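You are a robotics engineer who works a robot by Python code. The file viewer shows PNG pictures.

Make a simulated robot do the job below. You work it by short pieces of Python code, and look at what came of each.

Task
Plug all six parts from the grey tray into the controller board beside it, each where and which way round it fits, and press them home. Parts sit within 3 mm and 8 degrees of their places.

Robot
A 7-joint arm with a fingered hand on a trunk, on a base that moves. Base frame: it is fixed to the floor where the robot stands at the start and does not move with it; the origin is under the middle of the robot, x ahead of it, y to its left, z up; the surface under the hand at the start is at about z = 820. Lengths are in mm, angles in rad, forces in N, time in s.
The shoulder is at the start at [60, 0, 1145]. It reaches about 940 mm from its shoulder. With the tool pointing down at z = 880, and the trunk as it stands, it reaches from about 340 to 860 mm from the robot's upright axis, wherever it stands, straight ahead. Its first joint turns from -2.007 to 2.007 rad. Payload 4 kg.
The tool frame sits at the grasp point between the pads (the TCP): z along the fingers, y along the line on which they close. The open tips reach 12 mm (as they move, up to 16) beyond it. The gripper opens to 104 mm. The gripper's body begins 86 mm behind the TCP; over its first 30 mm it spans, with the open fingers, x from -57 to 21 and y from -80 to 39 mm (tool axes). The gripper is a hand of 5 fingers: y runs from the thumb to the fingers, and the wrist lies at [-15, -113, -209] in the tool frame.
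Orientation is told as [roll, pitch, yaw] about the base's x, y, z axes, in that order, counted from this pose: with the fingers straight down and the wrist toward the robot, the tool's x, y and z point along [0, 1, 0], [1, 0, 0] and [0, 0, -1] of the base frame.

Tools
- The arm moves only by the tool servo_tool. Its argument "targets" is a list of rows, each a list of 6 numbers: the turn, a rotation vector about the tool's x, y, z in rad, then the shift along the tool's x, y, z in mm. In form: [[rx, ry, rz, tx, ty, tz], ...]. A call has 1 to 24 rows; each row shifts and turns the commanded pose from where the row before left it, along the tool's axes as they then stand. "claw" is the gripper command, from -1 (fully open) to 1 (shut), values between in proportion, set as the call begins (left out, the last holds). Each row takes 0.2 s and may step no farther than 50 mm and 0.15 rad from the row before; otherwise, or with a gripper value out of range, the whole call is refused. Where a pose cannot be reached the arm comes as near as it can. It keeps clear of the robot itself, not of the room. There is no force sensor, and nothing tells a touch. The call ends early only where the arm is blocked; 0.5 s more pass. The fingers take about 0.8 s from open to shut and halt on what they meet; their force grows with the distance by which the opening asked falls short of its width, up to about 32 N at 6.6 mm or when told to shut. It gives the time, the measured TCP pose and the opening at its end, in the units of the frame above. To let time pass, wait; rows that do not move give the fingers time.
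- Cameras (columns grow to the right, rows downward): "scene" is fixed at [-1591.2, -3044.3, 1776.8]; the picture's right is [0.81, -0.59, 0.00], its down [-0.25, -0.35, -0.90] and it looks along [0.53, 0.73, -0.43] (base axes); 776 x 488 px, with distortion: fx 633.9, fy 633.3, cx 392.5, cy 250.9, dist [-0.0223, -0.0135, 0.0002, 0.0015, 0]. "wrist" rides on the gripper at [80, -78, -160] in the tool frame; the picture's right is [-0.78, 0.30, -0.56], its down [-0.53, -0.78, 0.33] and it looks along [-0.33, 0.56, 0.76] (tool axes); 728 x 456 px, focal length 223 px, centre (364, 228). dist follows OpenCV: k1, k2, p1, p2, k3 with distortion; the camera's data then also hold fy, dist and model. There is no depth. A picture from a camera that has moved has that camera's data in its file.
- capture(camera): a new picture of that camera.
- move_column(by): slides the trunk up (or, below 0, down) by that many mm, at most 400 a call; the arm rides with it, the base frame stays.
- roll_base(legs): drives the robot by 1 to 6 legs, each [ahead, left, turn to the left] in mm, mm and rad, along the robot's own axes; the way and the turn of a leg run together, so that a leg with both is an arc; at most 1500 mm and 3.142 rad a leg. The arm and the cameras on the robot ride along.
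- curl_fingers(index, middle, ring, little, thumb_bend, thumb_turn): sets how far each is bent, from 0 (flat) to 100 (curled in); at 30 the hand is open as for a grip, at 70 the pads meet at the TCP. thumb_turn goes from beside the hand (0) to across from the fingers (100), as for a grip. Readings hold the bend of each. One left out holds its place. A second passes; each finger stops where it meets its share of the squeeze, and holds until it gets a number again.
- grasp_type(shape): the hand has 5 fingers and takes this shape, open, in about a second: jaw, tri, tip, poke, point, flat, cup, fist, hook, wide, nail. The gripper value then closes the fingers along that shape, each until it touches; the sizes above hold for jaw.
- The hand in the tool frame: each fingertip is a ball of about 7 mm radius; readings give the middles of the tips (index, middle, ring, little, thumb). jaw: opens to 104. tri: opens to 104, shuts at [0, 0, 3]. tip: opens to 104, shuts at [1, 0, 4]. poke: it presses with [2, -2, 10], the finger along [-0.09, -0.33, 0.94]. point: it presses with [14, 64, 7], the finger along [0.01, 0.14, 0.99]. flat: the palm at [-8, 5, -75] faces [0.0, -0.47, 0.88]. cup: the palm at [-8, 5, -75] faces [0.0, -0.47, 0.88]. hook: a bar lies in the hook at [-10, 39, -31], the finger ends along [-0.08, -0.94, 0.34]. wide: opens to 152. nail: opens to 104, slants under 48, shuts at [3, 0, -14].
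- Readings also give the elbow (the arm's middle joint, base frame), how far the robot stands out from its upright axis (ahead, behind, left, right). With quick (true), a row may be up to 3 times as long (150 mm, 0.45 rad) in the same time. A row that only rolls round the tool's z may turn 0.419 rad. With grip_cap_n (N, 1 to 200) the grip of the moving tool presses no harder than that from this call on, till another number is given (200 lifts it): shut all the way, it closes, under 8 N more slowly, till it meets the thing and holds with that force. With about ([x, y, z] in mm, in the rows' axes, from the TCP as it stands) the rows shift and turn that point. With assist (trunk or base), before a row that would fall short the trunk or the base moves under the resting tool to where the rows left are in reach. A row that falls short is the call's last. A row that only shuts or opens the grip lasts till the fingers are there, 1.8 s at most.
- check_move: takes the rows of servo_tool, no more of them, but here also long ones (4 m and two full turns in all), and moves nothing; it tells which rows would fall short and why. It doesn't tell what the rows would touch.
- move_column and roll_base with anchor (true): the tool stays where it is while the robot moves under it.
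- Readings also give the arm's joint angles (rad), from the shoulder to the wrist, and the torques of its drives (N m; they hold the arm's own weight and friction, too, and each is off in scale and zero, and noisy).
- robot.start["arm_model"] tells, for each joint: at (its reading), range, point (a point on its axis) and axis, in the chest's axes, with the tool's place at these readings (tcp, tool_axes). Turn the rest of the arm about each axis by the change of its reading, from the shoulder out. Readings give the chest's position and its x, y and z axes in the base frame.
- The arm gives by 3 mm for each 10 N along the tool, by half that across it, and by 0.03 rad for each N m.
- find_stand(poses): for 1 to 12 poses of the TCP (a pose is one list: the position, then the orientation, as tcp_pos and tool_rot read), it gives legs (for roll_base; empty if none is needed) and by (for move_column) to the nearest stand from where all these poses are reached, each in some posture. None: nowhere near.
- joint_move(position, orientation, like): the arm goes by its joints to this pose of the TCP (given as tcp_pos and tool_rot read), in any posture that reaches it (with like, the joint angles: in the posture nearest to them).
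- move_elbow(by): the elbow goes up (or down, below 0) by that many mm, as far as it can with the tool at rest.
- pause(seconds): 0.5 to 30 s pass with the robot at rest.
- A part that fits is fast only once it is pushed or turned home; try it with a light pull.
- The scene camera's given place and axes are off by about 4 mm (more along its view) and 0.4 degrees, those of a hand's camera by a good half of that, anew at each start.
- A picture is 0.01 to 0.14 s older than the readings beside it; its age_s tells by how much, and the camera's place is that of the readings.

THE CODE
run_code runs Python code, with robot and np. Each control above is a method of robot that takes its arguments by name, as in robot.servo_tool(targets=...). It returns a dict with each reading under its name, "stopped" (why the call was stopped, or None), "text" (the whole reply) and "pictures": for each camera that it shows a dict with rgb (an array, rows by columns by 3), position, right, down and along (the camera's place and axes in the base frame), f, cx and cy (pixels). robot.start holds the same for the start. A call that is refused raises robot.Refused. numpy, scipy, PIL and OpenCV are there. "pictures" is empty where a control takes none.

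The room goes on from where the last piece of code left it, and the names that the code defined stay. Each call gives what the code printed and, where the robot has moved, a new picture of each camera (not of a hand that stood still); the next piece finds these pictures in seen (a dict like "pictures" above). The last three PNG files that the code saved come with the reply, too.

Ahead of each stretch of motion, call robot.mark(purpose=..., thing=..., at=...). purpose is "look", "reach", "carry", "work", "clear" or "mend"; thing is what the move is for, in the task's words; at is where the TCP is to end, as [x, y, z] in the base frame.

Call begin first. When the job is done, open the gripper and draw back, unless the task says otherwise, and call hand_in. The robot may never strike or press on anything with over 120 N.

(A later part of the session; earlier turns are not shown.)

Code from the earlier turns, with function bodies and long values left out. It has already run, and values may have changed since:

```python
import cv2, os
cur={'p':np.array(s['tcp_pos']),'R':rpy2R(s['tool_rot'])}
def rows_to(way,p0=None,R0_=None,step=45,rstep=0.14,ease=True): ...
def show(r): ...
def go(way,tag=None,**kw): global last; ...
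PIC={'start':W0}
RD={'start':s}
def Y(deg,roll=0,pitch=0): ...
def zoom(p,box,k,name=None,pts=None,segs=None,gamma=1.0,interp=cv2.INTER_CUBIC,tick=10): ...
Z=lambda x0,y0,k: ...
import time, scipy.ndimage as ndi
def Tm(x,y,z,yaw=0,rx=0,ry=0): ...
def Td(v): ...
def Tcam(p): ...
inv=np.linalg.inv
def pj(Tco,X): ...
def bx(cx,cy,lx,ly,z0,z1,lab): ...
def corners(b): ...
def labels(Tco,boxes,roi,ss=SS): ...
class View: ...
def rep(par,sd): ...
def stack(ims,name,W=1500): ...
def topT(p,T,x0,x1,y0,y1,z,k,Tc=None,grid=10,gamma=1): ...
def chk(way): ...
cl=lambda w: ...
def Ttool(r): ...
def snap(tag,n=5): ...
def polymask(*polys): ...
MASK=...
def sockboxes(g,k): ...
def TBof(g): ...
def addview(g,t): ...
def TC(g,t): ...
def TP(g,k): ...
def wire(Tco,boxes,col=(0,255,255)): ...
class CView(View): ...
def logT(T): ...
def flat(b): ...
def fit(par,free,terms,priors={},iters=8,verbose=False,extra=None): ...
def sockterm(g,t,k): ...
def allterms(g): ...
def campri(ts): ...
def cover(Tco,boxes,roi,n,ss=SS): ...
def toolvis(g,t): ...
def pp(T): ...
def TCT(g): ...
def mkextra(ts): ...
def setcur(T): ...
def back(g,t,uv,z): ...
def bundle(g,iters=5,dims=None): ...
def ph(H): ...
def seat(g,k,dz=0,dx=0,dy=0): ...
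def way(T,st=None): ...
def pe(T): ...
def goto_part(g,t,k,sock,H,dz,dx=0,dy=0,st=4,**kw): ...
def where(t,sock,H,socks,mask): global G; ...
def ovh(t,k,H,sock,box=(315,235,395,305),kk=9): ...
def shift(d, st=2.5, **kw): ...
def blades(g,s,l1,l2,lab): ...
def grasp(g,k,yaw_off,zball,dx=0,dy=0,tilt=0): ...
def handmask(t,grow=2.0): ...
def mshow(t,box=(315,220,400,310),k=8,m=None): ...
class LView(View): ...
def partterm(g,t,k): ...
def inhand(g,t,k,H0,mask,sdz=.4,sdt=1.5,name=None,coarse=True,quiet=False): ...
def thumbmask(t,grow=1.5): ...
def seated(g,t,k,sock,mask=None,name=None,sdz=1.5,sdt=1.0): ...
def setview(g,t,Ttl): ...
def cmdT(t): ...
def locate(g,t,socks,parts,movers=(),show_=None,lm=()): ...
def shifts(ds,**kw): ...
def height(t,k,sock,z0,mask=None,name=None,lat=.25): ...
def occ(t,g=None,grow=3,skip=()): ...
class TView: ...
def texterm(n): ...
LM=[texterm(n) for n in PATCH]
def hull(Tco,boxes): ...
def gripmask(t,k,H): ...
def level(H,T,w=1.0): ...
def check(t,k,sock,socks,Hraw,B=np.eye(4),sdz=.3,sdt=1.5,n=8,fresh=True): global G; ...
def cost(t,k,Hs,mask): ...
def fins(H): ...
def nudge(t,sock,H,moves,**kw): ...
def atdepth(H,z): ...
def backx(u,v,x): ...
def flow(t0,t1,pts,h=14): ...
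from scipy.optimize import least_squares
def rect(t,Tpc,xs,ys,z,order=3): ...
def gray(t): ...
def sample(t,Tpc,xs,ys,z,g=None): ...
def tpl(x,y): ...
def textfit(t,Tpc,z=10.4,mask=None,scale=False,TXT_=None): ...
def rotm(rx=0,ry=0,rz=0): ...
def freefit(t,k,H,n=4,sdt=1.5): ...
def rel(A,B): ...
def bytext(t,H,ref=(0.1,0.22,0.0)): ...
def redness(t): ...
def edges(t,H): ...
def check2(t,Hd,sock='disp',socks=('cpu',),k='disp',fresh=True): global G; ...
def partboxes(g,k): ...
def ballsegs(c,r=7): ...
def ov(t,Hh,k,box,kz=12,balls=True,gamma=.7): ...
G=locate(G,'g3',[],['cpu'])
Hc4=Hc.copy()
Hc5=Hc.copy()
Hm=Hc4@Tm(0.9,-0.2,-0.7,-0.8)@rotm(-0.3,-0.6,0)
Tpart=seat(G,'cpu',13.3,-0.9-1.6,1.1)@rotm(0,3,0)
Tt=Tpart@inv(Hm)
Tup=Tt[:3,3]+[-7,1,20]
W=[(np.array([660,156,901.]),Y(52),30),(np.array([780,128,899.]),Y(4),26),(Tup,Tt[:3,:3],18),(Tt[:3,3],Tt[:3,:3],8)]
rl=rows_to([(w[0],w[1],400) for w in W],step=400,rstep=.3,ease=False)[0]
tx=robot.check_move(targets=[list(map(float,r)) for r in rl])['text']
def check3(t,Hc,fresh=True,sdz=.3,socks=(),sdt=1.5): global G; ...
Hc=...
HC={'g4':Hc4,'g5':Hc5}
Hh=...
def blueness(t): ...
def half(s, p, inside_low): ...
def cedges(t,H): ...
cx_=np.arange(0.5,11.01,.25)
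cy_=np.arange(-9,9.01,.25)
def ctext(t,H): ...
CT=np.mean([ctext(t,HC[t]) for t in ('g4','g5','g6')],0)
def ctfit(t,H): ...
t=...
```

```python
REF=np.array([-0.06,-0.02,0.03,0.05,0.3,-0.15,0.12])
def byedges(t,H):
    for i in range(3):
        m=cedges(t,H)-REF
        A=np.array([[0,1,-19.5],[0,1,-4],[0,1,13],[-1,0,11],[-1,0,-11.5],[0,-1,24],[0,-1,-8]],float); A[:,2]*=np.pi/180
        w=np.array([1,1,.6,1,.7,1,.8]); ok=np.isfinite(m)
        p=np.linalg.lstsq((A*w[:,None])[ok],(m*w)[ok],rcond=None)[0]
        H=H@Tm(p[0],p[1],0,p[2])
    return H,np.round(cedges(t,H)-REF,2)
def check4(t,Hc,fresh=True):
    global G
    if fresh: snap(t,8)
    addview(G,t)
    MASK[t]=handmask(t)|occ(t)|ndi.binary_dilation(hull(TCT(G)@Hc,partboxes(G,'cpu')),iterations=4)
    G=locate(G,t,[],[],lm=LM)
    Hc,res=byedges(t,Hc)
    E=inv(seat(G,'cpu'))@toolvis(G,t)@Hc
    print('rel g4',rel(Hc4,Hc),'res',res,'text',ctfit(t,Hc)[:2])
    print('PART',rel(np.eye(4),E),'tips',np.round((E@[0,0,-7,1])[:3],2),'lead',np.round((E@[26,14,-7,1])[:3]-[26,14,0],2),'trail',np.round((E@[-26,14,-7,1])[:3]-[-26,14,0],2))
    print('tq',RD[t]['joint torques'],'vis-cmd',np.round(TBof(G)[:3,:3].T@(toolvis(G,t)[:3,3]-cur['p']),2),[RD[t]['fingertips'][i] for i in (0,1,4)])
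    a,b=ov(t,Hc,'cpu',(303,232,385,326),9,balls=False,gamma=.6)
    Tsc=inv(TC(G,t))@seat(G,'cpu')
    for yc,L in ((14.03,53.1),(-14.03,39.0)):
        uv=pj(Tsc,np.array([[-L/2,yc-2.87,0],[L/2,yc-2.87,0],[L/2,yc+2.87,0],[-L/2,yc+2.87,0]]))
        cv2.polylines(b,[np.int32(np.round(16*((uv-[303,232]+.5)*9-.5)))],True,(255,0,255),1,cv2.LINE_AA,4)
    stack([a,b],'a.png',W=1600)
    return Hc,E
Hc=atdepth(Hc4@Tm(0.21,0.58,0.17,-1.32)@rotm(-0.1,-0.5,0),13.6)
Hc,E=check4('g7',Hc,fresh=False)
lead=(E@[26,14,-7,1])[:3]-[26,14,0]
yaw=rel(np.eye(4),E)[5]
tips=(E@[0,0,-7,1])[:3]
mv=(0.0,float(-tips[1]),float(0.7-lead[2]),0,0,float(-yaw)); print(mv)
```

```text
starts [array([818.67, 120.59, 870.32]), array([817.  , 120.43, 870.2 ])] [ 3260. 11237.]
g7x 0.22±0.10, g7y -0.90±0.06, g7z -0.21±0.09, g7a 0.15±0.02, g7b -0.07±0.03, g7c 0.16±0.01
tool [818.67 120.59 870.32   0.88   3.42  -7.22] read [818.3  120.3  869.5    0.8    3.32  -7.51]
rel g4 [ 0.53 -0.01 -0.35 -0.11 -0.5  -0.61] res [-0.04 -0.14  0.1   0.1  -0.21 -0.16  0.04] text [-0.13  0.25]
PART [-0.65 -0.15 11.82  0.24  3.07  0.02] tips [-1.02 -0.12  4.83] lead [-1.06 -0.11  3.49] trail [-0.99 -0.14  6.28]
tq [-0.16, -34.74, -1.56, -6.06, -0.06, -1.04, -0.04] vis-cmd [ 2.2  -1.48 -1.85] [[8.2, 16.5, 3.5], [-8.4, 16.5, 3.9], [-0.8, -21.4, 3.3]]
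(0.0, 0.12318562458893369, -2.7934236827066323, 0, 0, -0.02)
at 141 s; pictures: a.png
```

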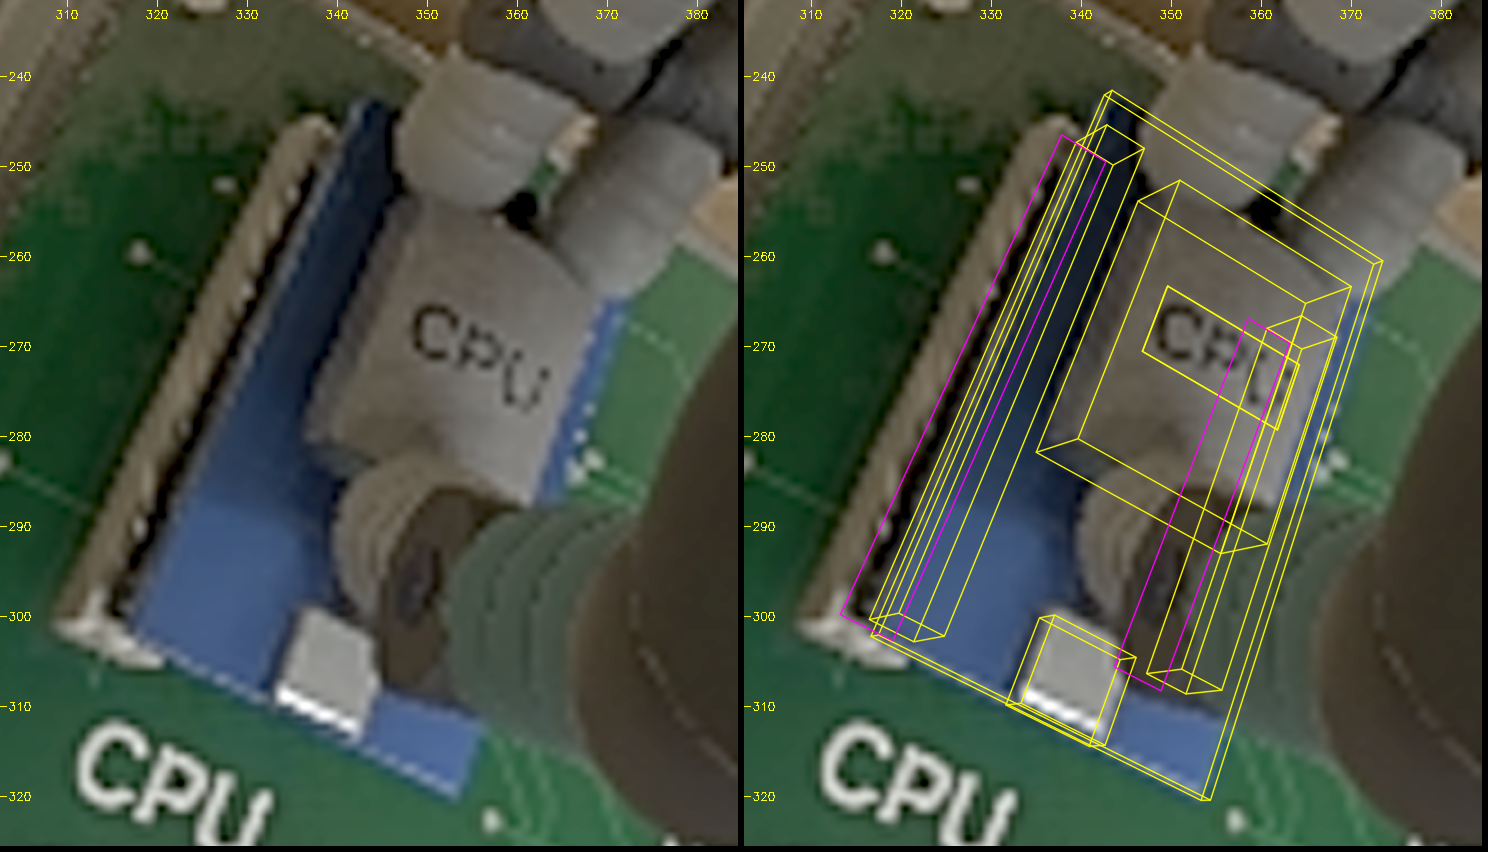

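```python
robot.mark(purpose='work',thing='CPU module into CPU socket',at=[819.5,120.5,859.5])
nudge('g7','cpu',Hc,[(0,0.15,-3.0,0,0,0,1.5),(0,0,-2.6,0,0,0,0.9)])
Hc,E=check4('g8',Hc)
```

```text
{'stopped': None, 'clock': 142.4, 'tcp_pos': [819.1, 119.1, 866.3], 'tool_rot': [0.014, 0.057, -0.128], 'gripper_width': 23.5, 'fingertips': [[8.2, 16.5, 3.5], [-7.9, 16.8, 3.8], [-24.6, -4.8, -65.5], [-36.4, -5.4, -71.8], [-0.8, -21.4, 3.3]], 'bend': [63.0, 63.0, 100.0, 100.0, 58.0, 100.0], 'joint angles': [-0.339, 1.398, -0.574, 0.623, 0.513, 0.634, 0.187], 'elbow': [384.1, 114.7, 1205.6], 'chest position': [2.4, 1.1, 1142.3]}
err [ 2.4  -3.39 -0.27] [-1.   -3.06 -4.81]
torques [0.62, -30.78, -1.27, -4.68, -0.19, -0.67, -0.06]
starts [array([819.35, 120.56, 866.32]), array([817.24, 120.47, 866.06])] [ 3255. 10861.]
g8x 0.85±0.10, g8y -0.03±0.05, g8z 0.28±0.08, g8a 0.09±0.02, g8b -0.16±0.03, g8c 0.13±0.01
tool [819.35 120.56 866.32   0.9    3.38  -7.19] read [819.1  119.1  866.3    0.8    3.27  -7.33]
rel g4 [ 0.93  0.24 -0.35 -0.11 -0.5  -0.7 ] res [-0.03  0.14  0.28 -0.03  0.07  0.02  0.26] text [-0.03 -0.12]
PART [ 0.44  0.16  7.79  0.27  3.04 -0.05] tips [0.07 0.19 0.8 ] lead [ 0.05  0.17 -0.51] trail [0.12 0.21 2.24]
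tq [0.62, -30.78, -1.27, -4.68, -0.19, -0.67, -0.06] vis-cmd [ 2.88 -1.57 -0.25] [[8.2, 16.5, 3.5], [-7.9, 16.8, 3.8], [-0.8, -21.4, 3.3]]
at 142 s; pictures: scene, wrist, a.png
```

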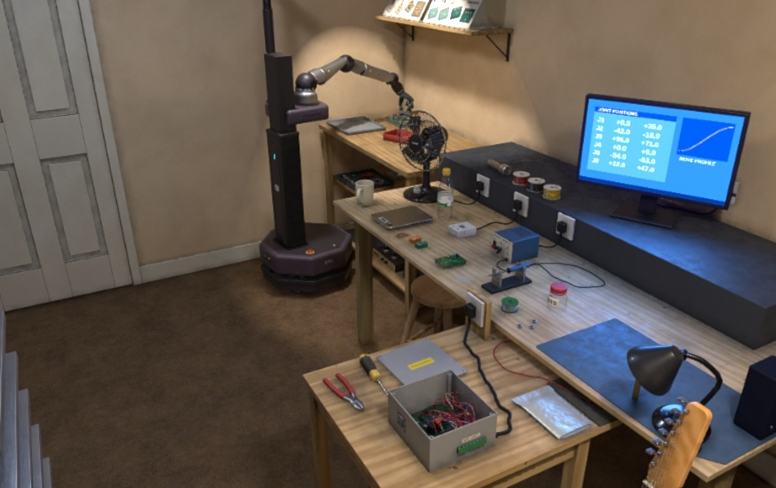

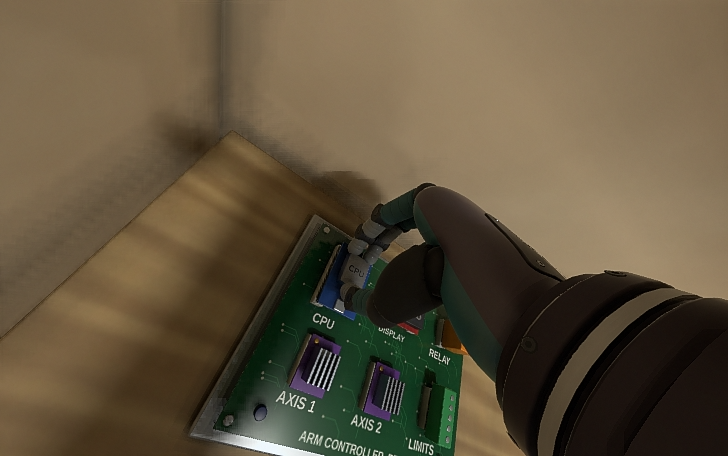

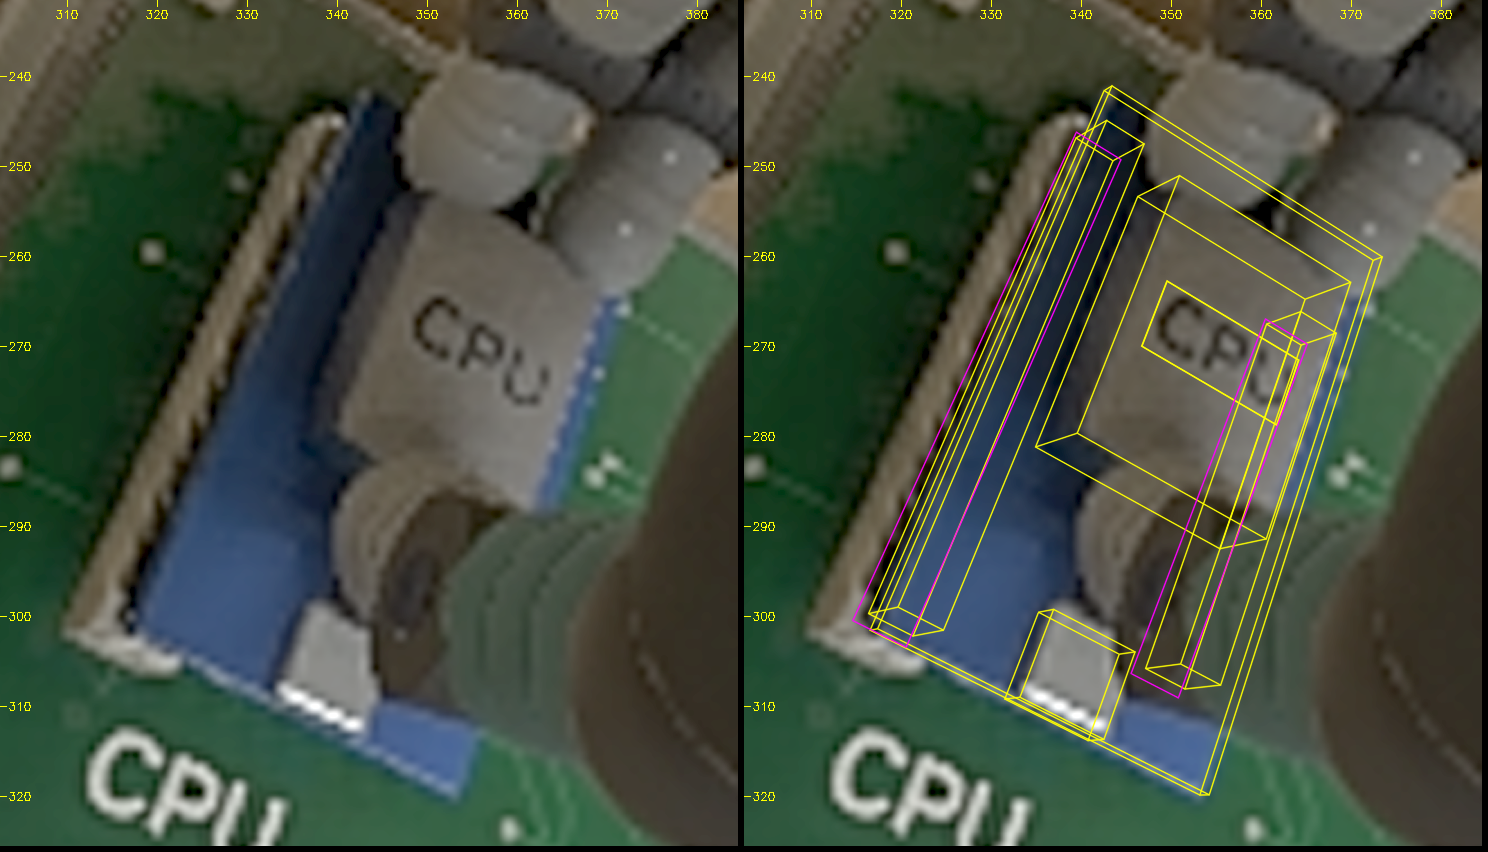

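```python
nudge('g8','cpu',Hc,[(-0.4,-0.9,0.9,0,0,0),(-0.3,-0.9,0,0,0,0),(0,-0.6,-0.3,0,0,0),(0,0,-1.4,0,0,0)])
Hc,E=check4('g9',Hc)
```

```text
{'stopped': None, 'clock': 143.3, 'tcp_pos': [818.0, 118.5, 865.3], 'tool_rot': [0.016, 0.055, -0.126], 'gripper_width': 23.7, 'fingertips': [[8.2, 16.5, 3.5], [-7.9, 16.8, 3.8], [-24.6, -4.8, -65.5], [-36.4, -5.4, -71.8], [0.8, -22.1, 2.4]], 'bend': [63.0, 63.0, 100.0, 100.0, 58.0, 100.0], 'joint angles': [-0.339, 1.395, -0.569, 0.634, 0.515, 0.625, 0.18], 'elbow': [385.3, 117.3, 1203.6], 'chest position': [2.4, 1.3, 1142.2]}
err [ 2.31 -1.7  -0.47] [ 0.73 -5.29 -2.93]
torques [1.63, -29.86, -1.84, -4.01, -0.5, -0.44, -0.08]
starts [array([819.02, 119.75, 866.03]), array([816.83, 119.6 , 865.61])] [ 3283. 11372.]
g9x 0.11±0.10, g9y -0.15±0.05, g9z -0.08±0.08, g9a 0.24±0.02, g9b -0.08±0.03, g9c 0.09±0.01
tool [819.02 119.75 866.03   0.99   3.3   -7.09] read [818.   118.5  865.3    0.92   3.15  -7.22]
rel g4 [ 1.13  0.84 -0.35 -0.11 -0.5  -1.06] res [-0.09  0.02  0.29 -0.1   0.19 -0.08  0.06] text [ 0.   -0.39]
PART [ 0.43 -0.08  7.48  0.35  2.96 -0.31] tips [ 0.07 -0.03  0.49] lead [ 0.11 -0.17 -0.77] trail [0.18 0.1  1.92]
tq [1.63, -29.86, -1.84, -4.01, -0.5, -0.44, -0.08] vis-cmd [ 3.35 -0.01  0.26] [[8.2, 16.5, 3.5], [-7.9, 16.8, 3.8], [0.8, -22.1, 2.4]]
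at 143 s; pictures: scene, wrist, a.png
```

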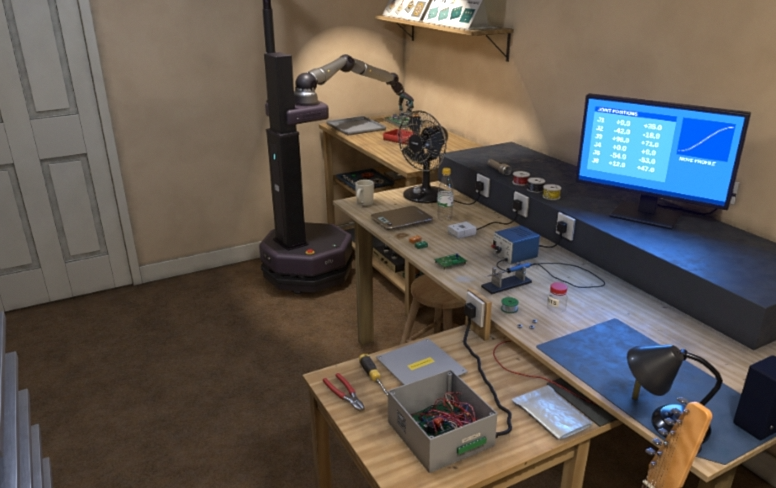

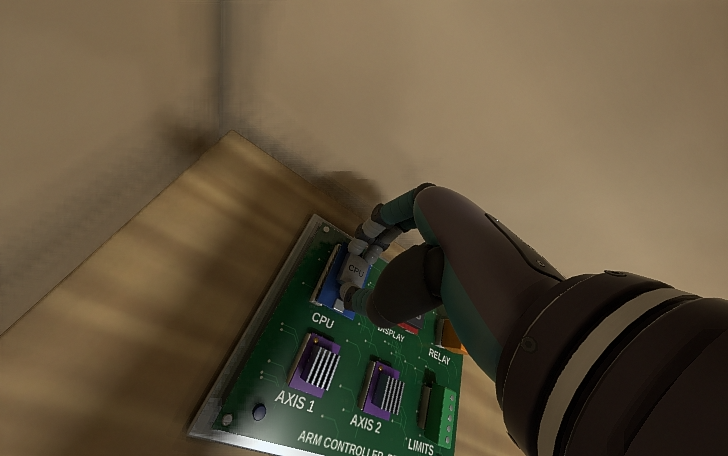

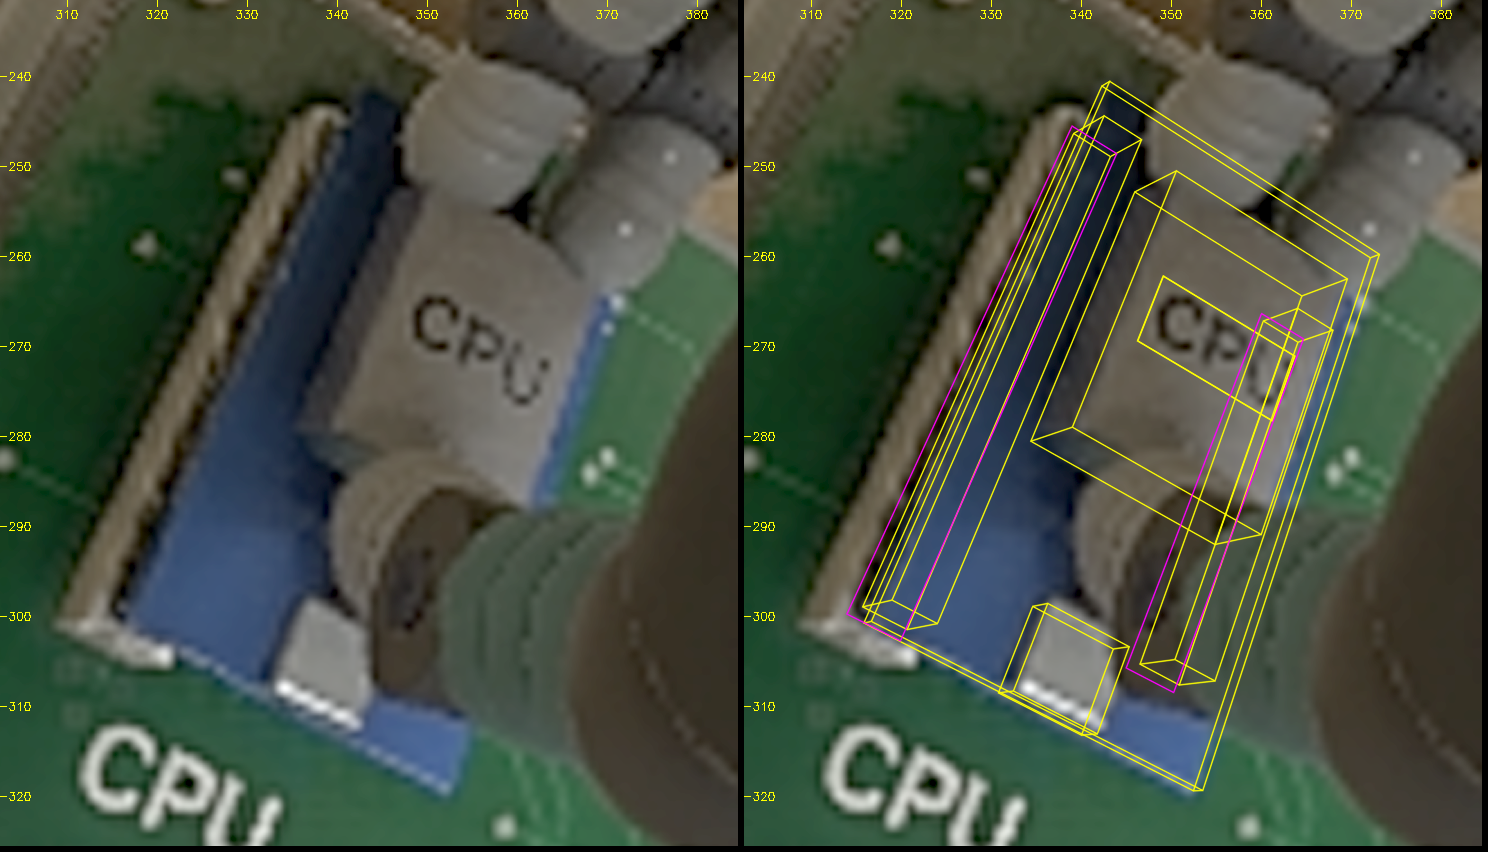

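```python
def cedges2(t,H):
    Tpc=TCT(G)@H; B_=blueness(t); s=np.arange(-4,4,.1)
    e=list(cedges(t,H))
    e.append(half(s,sample(t,Tpc,28.78+s,np.arange(14.8,16.9,.2),1.69,B_).mean(1),(-3,-1.6,1.5,2.8)))
    e+=list(ctfit(t,H)[:2])
    return np.array(e)
REF2=cedges2('g4',Hc4); print(np.round(REF2,2))
def Jac(H):
    # how each measure shifts with pose: geometric
    feats=[((-19.5,17.95,0),(0,1)),((-4,17.95,0),(0,1)),((13,17.95,0),(0,1)),((-28.78,11,0),(-1,0)),((-28.78,-11.5,0),(-1,0)),((-24,-17.95,1.69),(0,-1)),((8,-17.95,1.69),(0,-1)),((28.78,16,1.69),(1,0)),((5.8,0,10.3),(1,0)),((5.8,0,10.3),(0,1))]
    cam=inv(TCT(G)@H)[:3,3]; J=[]
    for p,n in feats:
        p=np.array(p,float); d=p-cam; row=[]
        for i in range(6):
            v=np.eye(3)[i] if i<3 else np.cross(np.eye(3)[i-3]*np.pi/180,p)
            a=v-d*v[2]/d[2]; row.append(a[0]*n[0]+a[1]*n[1])
        J.append(row)
    return np.array(J)
def full(t,H,sdz=1.0,sdt=1.5):
    H0=H.copy()
    for i in range(4):
        m=cedges2(t,H)-REF2; J=Jac(H); w=1/np.array([.12,.12,.2,.15,.25,.15,.2,.25,.15,.15]); ok=np.isfinite(m)
        pr=np.array([0,0,1/sdz,1/sdt,1/sdt,0]); d0=rel(H0,H)
        A=np.vstack([(J*w[:,None])[ok],np.diag(pr)]); b=np.r_[(m*w)[ok],-pr*d0]
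        p=np.linalg.lstsq(A,b,rcond=None)[0]; H=H@Tm(*p[:3],0)@rotm(*p[3:])
    return H,np.sqrt(np.diag(inv(A.T@A))),cedges2(t,H)-REF2
Hs={}
for t in ['g3','g5','g6','g7','g8','g9']:
    H0=byedges(t,atdepth(Hc4@Tm(0.6,0.2,0,-.7),13.6) if t!='g3' else atdepth(Hc4@Tm(1.5,0,0,0),13.3))[0]
    H,sd,res=full(t,H0); Hs[t]=H
    print(t,rel(Hc4,H),'depth',round(H[2,3],2),'sd',np.round(sd,2),'res',np.round(res,1))
    if t in('g7','g8','g9'):
        E=inv(seat(G,'cpu'))@toolvis(G,t)@H
        print('   PART',rel(np.eye(4),E),'lead',np.round((E@[26,14,-7,1])[:3]-[26,14,0],2),'lead2',np.round((E@[19,-14,-7,1])[:3]-[19,-14,0],2),'trail',np.round((E@[-26,14,-7,1])[:3]-[-26,14,0],2))
```

```text
[-0.16 -0.1  -0.07  0.06  0.5  -0.11  0.18 -0.23  0.09 -0.02]
g3 [ 1.46  0.07  0.24 -0.1  -0.08 -0.48] depth 13.0 sd [0.25 0.24 0.5  0.59 0.76 0.4 ] res [ 0.   0.   0.   0.  -0.1  0.  -0.  -0.   0.  -0.1]
g5 [ 0.9   0.71 -0.33  1.09 -1.3  -2.17] depth 13.58 sd [0.24 0.24 0.49 0.58 0.77 0.4 ] res [ 0.  -0.   0.1  0.  -0.2 -0.  -0.   0.  -0.  -0.1]
g6 [ 0.79 -0.45 -0.46 -1.94  0.04  0.31] depth 13.69 sd [0.24 0.23 0.49 0.61 0.77 0.39] res [ 0.1 -0.  -0.1 -0.  -0.3  0.2 -0.1  0.1 -0.2 -0. ]
g7 [ 0.91 -0.25 -1.16 -0.57 -1.75 -0.01] depth 14.4 sd [0.23 0.23 0.49 0.59 0.79 0.4 ] res [ 0.  -0.1  0.1  0.  -0.2 -0.1  0.1  0.  -0.1  0. ]
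   PART [-0.31 -0.38 10.99 -0.19  1.82  0.63] lead [-0.7  -0.13  3.12] lead2 [-0.39 -0.2   3.43] trail [-0.67 -0.69  4.77]
g8 [ 0.79  0.45 -0.06 -0.49 -0.27 -0.85] depth 13.3 sd [0.25 0.23 0.49 0.6  0.77 0.39] res [-0.   0.1  0.3 -0.1 -0.2 -0.   0.2 -0.1 -0.1 -0.2]
   PART [ 0.31  0.36  8.09 -0.12  3.27 -0.18] lead [-0.09  0.26 -0.41] lead2 [-0.16  0.28  0.05] trail [-0.    0.43  2.55]
g9 [ 0.95  1.14  0.18  0.76 -0.46 -1.13] depth 13.07 sd [0.25 0.25 0.49 0.58 0.76 0.4 ] res [-0.   0.1  0.4 -0.1 -0.1 -0.   0.1  0.  -0.2 -0.3]
   PART [ 0.27  0.21  8.03  1.21  3.   -0.41] lead [-0.02  0.19 -0.03] lead2 [-0.23  0.24 -0.25] trail [0.05 0.53 2.7 ]
at 143 s; pictures: none, as the robot has not moved
```

```python
nudge('g9','cpu',Hc,[(0,0.3,1.3,0,0,0),(0,0.3,1.4,0,0,0)])
Hc,E=check4('g10',Hc)
H,sd,res=full('g10',Hc); E=inv(seat(G,'cpu'))@toolvis(G,'g10')@H
print(rel(Hc4,H),'depth',round(H[2,3],2),'PART',rel(np.eye(4),E),'lead',np.round((E@[26,14,-7,1])[:3]-[26,14,0],2),'lead2',np.round((E@[19,-14,-7,1])[:3]-[19,-14,0],2),'trail',np.round((E@[-26,14,-7,1])[:3]-[-26,14,0],2))
```

```text
{'stopped': None, 'clock': 143.9, 'tcp_pos': [818.0, 118.3, 865.4], 'tool_rot': [0.016, 0.055, -0.126], 'gripper_width': 23.7, 'fingertips': [[8.2, 16.5, 3.5], [-7.9, 16.8, 3.8], [-24.6, -4.8, -65.5], [-36.4, -5.4, -71.8], [0.8, -22.1, 2.4]], 'bend': [63.0, 63.0, 100.0, 100.0, 58.0, 100.0], 'joint angles': [-0.339, 1.395, -0.569, 0.634, 0.515, 0.627, 0.178], 'elbow': [385.3, 117.3, 1203.6], 'chest position': [2.5, 1.4, 1142.2]}
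err [ 2.23 -2.49 -3.07] [ 0.73 -5.29 -2.93]
torques [1.4, -32.65, -2.2, -3.88, -0.64, -0.43, -0.12]
starts [array([818.98, 119.56, 866.04]), array([818.56, 119.65, 866.55])] [3286. 7752.]
g10x 0.06±0.10, g10y -0.19±0.05, g10z -0.33±0.09, g10a 0.23±0.02, g10b -0.10±0.03, g10c 0.10±0.01
tool [818.98 119.56 866.04   1.01   3.33  -7.11] read [818.   118.3  865.4    0.92   3.15  -7.22]
rel g4 [ 1.11  1.06 -0.35 -0.11 -0.5  -1.19] res [-0.19  0.01  0.29 -0.09  0.19 -0.12  0.06] text [-0.06 -0.41]
PART [ 0.39 -0.05  7.49  0.36  2.98 -0.45] tips [ 0.02 -0.01  0.5 ] lead [ 0.1  -0.21 -0.77] trail [0.17 0.19 1.94]
tq [1.4, -32.65, -2.2, -3.88, -0.64, -0.43, -0.12] vis-cmd [ 3.34 -0.81 -2.43] [[8.2, 16.5, 3.5], [-7.9, 16.8, 3.8], [0.8, -22.1, 2.4]]
[ 1.04  1.24 -0.06  0.87 -0.88 -1.02] depth 13.31 PART [ 0.32  0.12  7.79  1.34  2.61 -0.32] lead [ 0.06  0.15 -0.06] lead2 [-0.1   0.19 -0.39] trail [0.12 0.41 2.31]
at 144 s; pictures: scene, wrist, a.png
```

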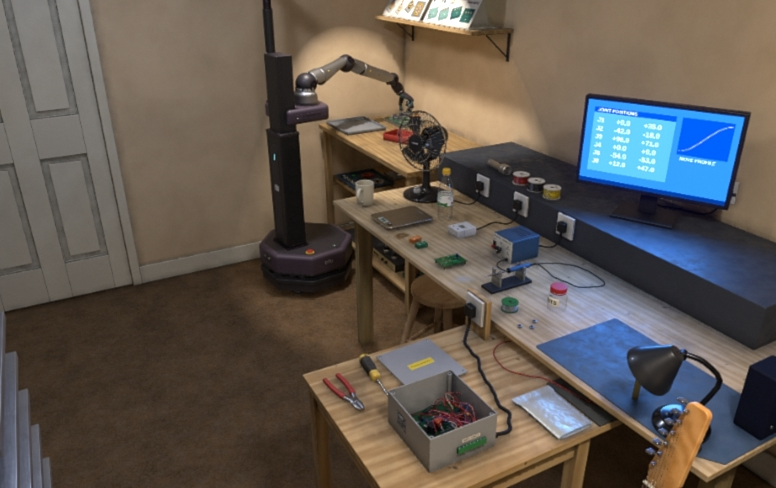

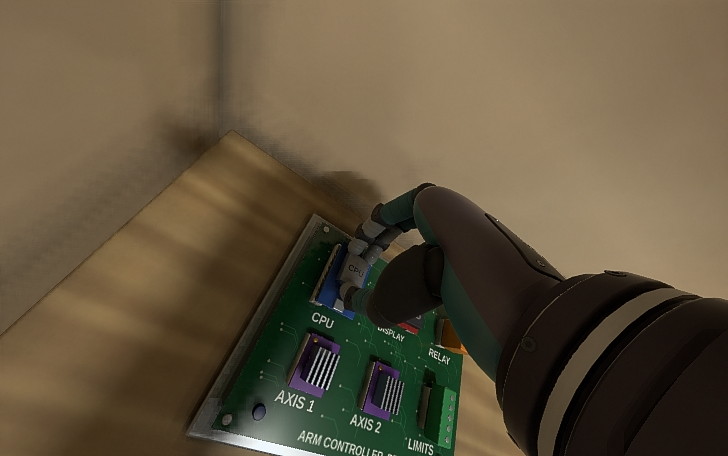

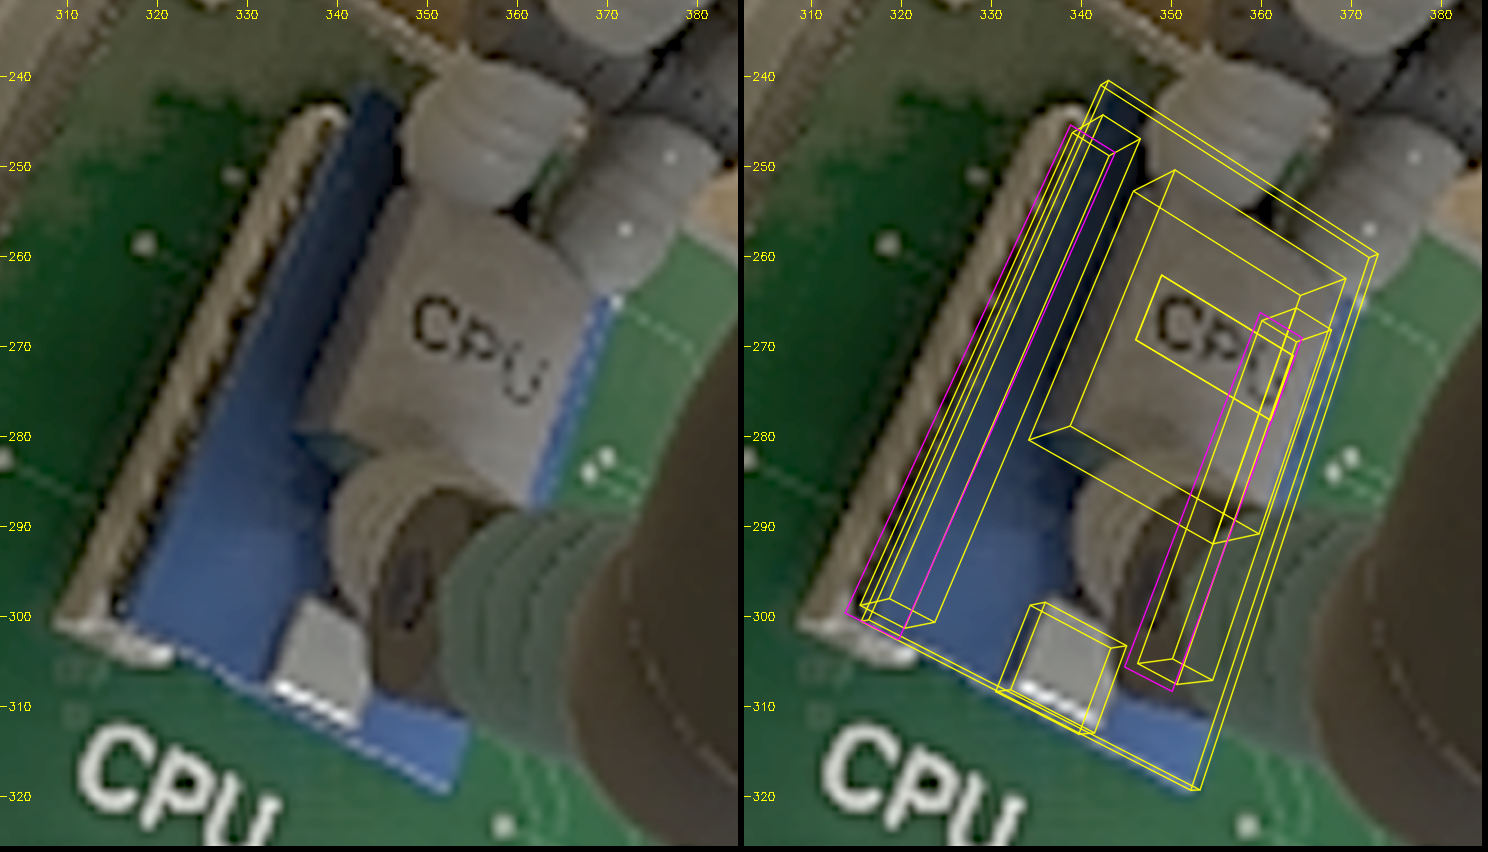

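```python
def rep2(t):
    H,sd,res=full(t,Hc); E=inv(seat(G,'cpu'))@toolvis(G,t)@H
    print('FULL',rel(Hc4,H),'depth',round(H[2,3],2),'PART',rel(np.eye(4),E),'lead',np.round((E@[26,14,-7,1])[:3]-[26,14,0],2),'lead2',np.round((E@[19,-14,-7,1])[:3]-[19,-14,0],2),'trail',np.round((E@[-26,14,-7,1])[:3]-[-26,14,0],2))
nudge('g10','cpu',Hc,[(0.2,0.1,1.6,0,0,0)])
Hc,E=check4('g11',Hc); rep2('g11')
```

```text
{'stopped': None, 'clock': 144.3, 'tcp_pos': [817.9, 118.3, 865.8], 'tool_rot': [0.016, 0.057, -0.128], 'gripper_width': 23.7, 'fingertips': [[8.2, 16.5, 3.5], [-7.9, 16.8, 3.8], [-24.6, -4.8, -65.5], [-36.4, -5.4, -71.8], [0.8, -22.1, 2.4]], 'bend': [63.0, 63.0, 100.0, 100.0, 58.0, 100.0], 'joint angles': [-0.339, 1.393, -0.569, 0.634, 0.513, 0.628, 0.18], 'elbow': [381.5, 114.3, 1206.8], 'chest position': [2.7, 1.3, 1142.2]}
err [ 1.92 -2.57 -4.27] [ 0.98 -3.31 -4.93]
torques [1.17, -33.93, -2.65, -4.95, -0.56, -0.66, -0.02]
starts [array([818.86, 119.61, 866.51]), array([817.82, 119.34, 866.52])] [ 3419. 10005.]
g11x 0.86±0.10, g11y -1.02±0.05, g11z -0.44±0.08, g11a 0.13±0.02, g11b -0.12±0.03, g11c 0.25±0.01
tool [818.86 119.61 866.51   0.97   3.39  -7.13] read [817.9  118.3  865.8    0.92   3.27  -7.33]
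rel g4 [ 0.77  1.22 -0.35 -0.11 -0.5  -1.2 ] res [-0.19  0.01  0.14 -0.02  0.04 -0.16  0.03] text [ 0.01 -0.35]
PART [-0.1   0.14  7.99  0.32  3.05 -0.48] tips [-0.47  0.18  1.  ] lead [-0.39 -0.04 -0.3 ] trail [-0.32  0.39  2.46]
tq [1.17, -33.93, -2.65, -4.95, -0.56, -0.66, -0.02] vis-cmd [ 3.01 -0.87 -3.56] [[8.2, 16.5, 3.5], [-7.9, 16.8, 3.8], [0.8, -22.1, 2.4]]
FULL [ 0.83  1.37 -0.12  0.84 -1.54 -0.78] depth 13.37 PART [-0.03  0.29  8.23  1.28  2.01 -0.1 ] lead [-0.26  0.41  0.63] lead2 [-0.32  0.42  0.25] trail [-0.23  0.47  2.46]
at 144 s; pictures: scene, wrist, a.png
```

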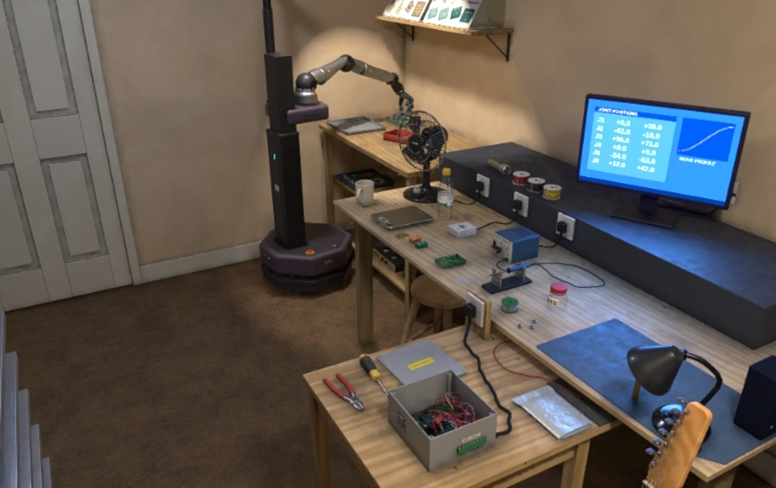

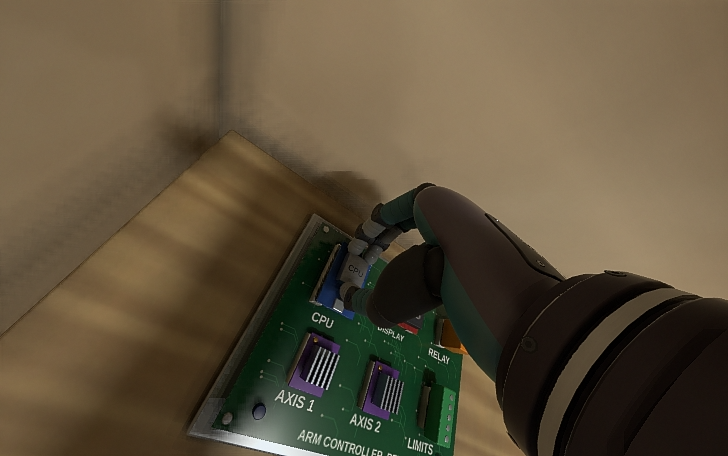

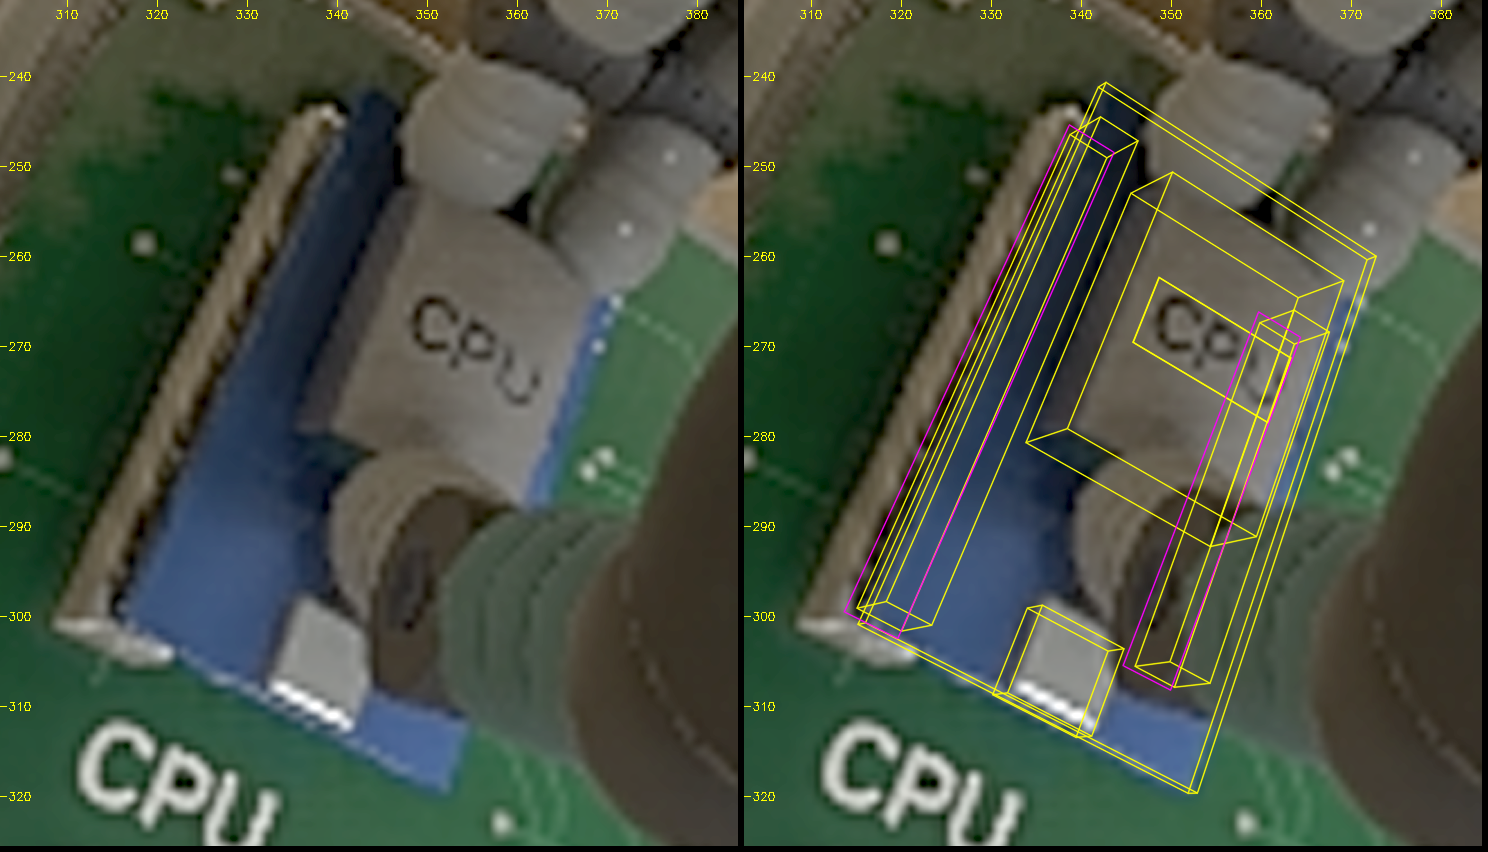

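```python
nudge('g11','cpu',Hc,[(0.2,0.4,-3.6,0,0,0,1.9),(0.1,0.3,-1.4,-0.2,-1.5,0.1),(0,0.1,-1.5,-0.2,-1.4,0.1)])
Hc,E=check4('g12',Hc); rep2('g12')
```

```text
{'stopped': None, 'clock': 145.5, 'tcp_pos': [817.7, 118.8, 865.6], 'tool_rot': [0.004, 0.01, -0.126], 'gripper_width': 24.2, 'fingertips': [[7.7, 16.9, 4.4], [-7.9, 16.8, 3.8], [-24.6, -4.8, -65.5], [-36.4, -5.4, -71.8], [0.2, -21.4, 1.8]], 'bend': [63.0, 63.0, 100.0, 100.0, 58.0, 100.0], 'joint angles': [-0.367, 1.377, -0.576, 0.702, 0.51, 0.545, 0.178], 'elbow': [380.7, 121.8, 1212.3], 'chest position': [2.0, 1.4, 1143.1]}
err [ 2.3  -3.12  1.54] [-3.17  0.79 -6.05]
torques [0.68, -28.46, -1.96, -2.99, -0.45, -0.41, -0.02]
starts [array([818.36, 120.02, 865.37]), array([817.71, 121.1 , 865.07])] [ 3149. 11696.]
g12x 0.08±0.10, g12y -0.59±0.05, g12z -0.69±0.08, g12a 0.16±0.02, g12b -0.04±0.03, g12c 0.14±0.01
tool [818.36 120.02 865.37   0.32   0.67  -7.08] read [817.7  118.8  865.6    0.23   0.57  -7.22]
rel g4 [ 1.11  0.59 -0.35 -0.11 -0.5  -0.85] res [-0.11  0.05  0.3  -0.14  0.29  0.03  0.06] text [ 0.2  -0.32]
PART [ 0.34 -0.31  6.4  -0.3   0.32 -0.07] tips [ 0.3  -0.34 -0.6 ] lead [ 0.32 -0.38 -0.82] trail [ 0.32 -0.31 -0.53]
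tq [0.68, -28.46, -1.96, -2.99, -0.45, -0.41, -0.02] vis-cmd [ 3.18 -1.51  1.3 ] [[7.7, 16.9, 4.4], [-7.9, 16.8, 3.8], [0.2, -21.4, 1.8]]
FULL [ 0.83  1.01  0.45  0.61  0.19 -1.  ] depth 12.8 PART [ 0.06  0.11  7.2   0.41  1.01 -0.23] lead [-0.01  0.06 -0.16] lead2 [-0.13  0.09 -0.23] trail [-0.01  0.27  0.76]
at 146 s; pictures: scene, wrist, a.png
```

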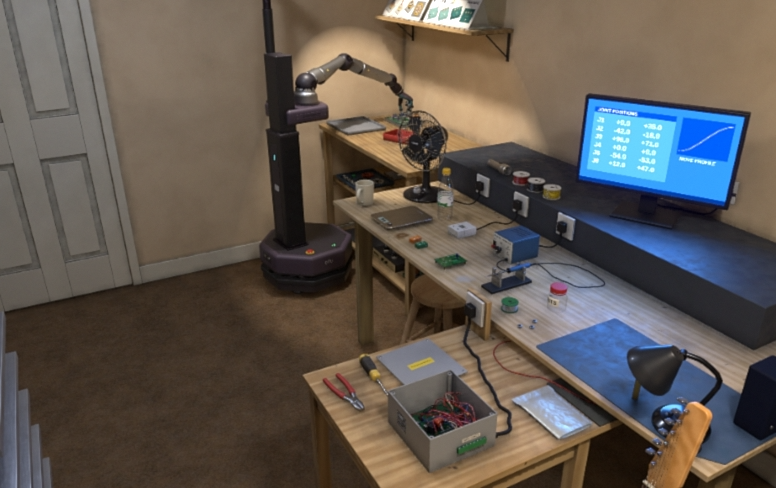

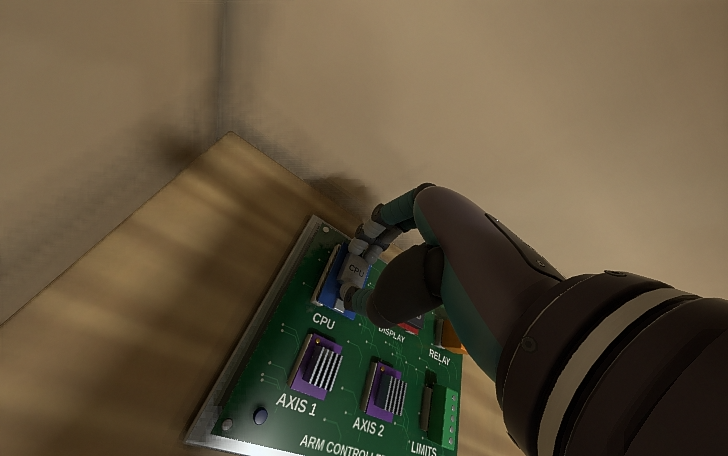

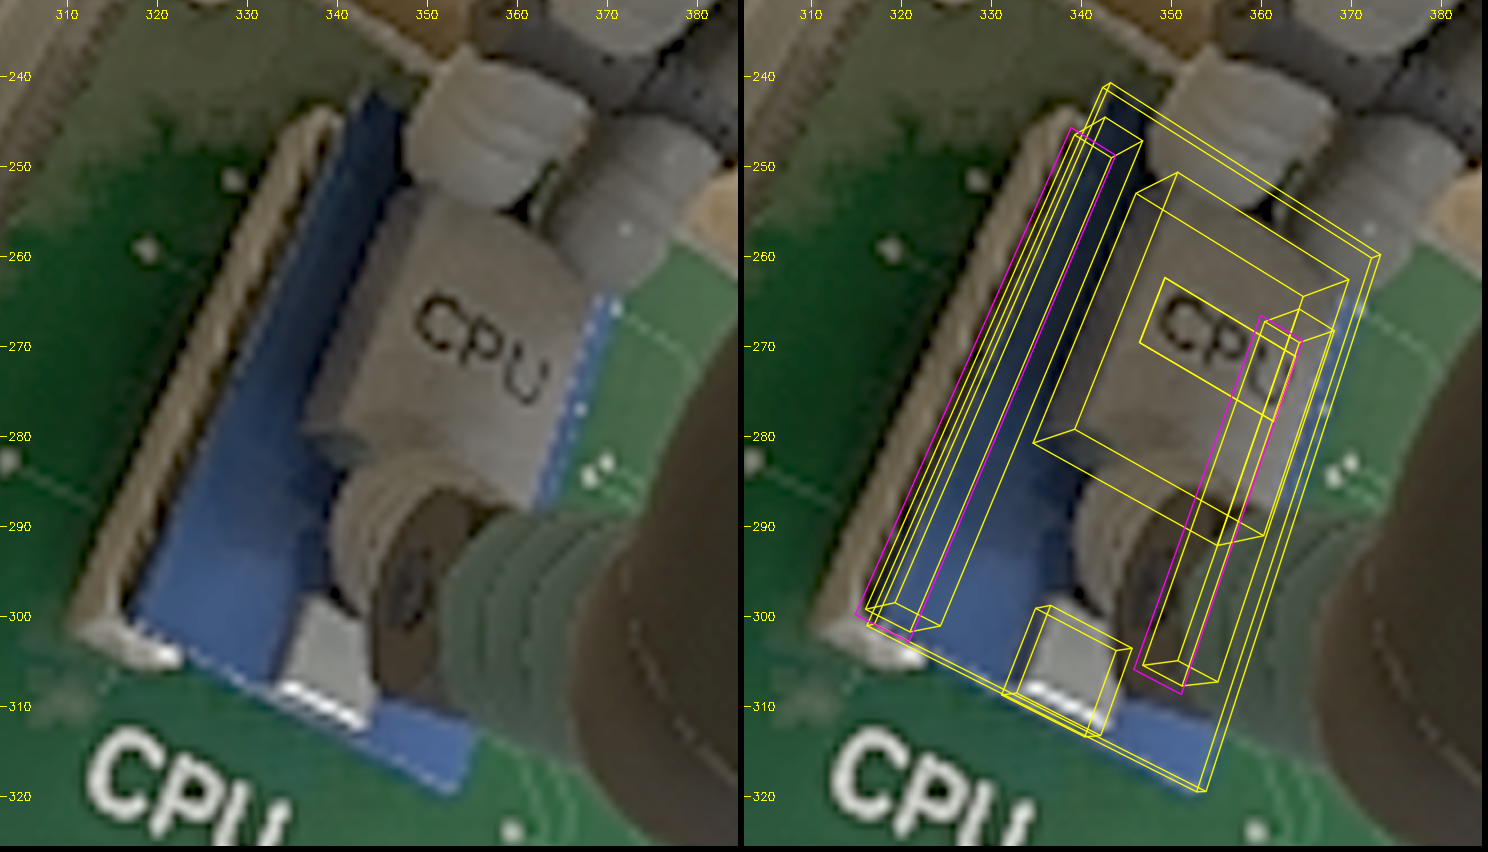

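```python
nudge('g12','cpu',Hc,[(0,0.2,-3,0,-0.3,0),(0,0.2,-11.5,0,0,0,2.4)],grip_cap_n=28)
Hc,E=check4('g13',Hc); rep2('g13')
```

```text
{'stopped': None, 'clock': 147.6, 'tcp_pos': [819.1, 121.3, 860.0], 'tool_rot': [0.007, -0.003, -0.124], 'gripper_width': 18.8, 'fingertips': [[7.3, 14.7, 3.8], [-9.5, 15.2, 3.3], [-24.6, -4.8, -65.5], [-36.4, -5.4, -71.8], [-1.0, -21.8, 1.7]], 'bend': [64.0, 65.0, 100.0, 100.0, 58.0, 100.0], 'joint angles': [-0.367, 1.393, -0.572, 0.695, 0.51, 0.522, 0.183], 'elbow': [379.2, 122.9, 1206.3], 'chest position': [-0.2, 1.0, 1142.9]}
err [ 3.75 -1.03 10.39] [-1.09 -7.29 -4.09]
torques [1.82, -14.13, -0.13, 0.22, -0.43, 0.4, -0.13]
starts [array([818.96, 122.03, 859.95]), array([818.37, 125.29, 857.8 ])] [ 2829. 10203.]
g13x 1.18±0.09, g13y -0.41±0.05, g13z 0.25±0.08, g13a 0.14±0.02, g13b -0.04±0.02, g13c 0.10±0.01
tool [818.96 122.03 859.95   0.58  -0.14  -6.92] read [819.1  121.3  860.     0.4   -0.17  -7.1 ]
rel g4 [ 0.56 -1.62 -0.35 -0.11 -0.5  -0.16] res [ 0.01  0.04  0.01 -0.05  0.1   0.08 -0.01] text [0.3  0.27]
PART [ 0.35 -0.41  0.86 -0.05 -0.49  0.78] tips [ 0.41 -0.42 -6.14] lead [ 0.21 -0.07 -5.93] trail [ 0.22 -0.78 -6.38]
tq [1.82, -14.13, -0.13, 0.22, -0.43, 0.4, -0.13] vis-cmd [ 3.62  0.17 10.34] [[7.3, 14.7, 3.8], [-9.5, 15.2, 3.3], [-1.0, -21.8, 1.7]]
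FULL [ 0.72 -1.42 -0.14 -0.46 -0.95  0.16] depth 13.37 PART [ 0.5  -0.21  1.07 -0.39 -0.94  1.09] lead [ 0.34  0.24 -5.6 ] lead2 [ 0.88  0.11 -5.52] trail [ 0.36 -0.76 -6.45]
at 148 s; pictures: scene, wrist, a.png
```

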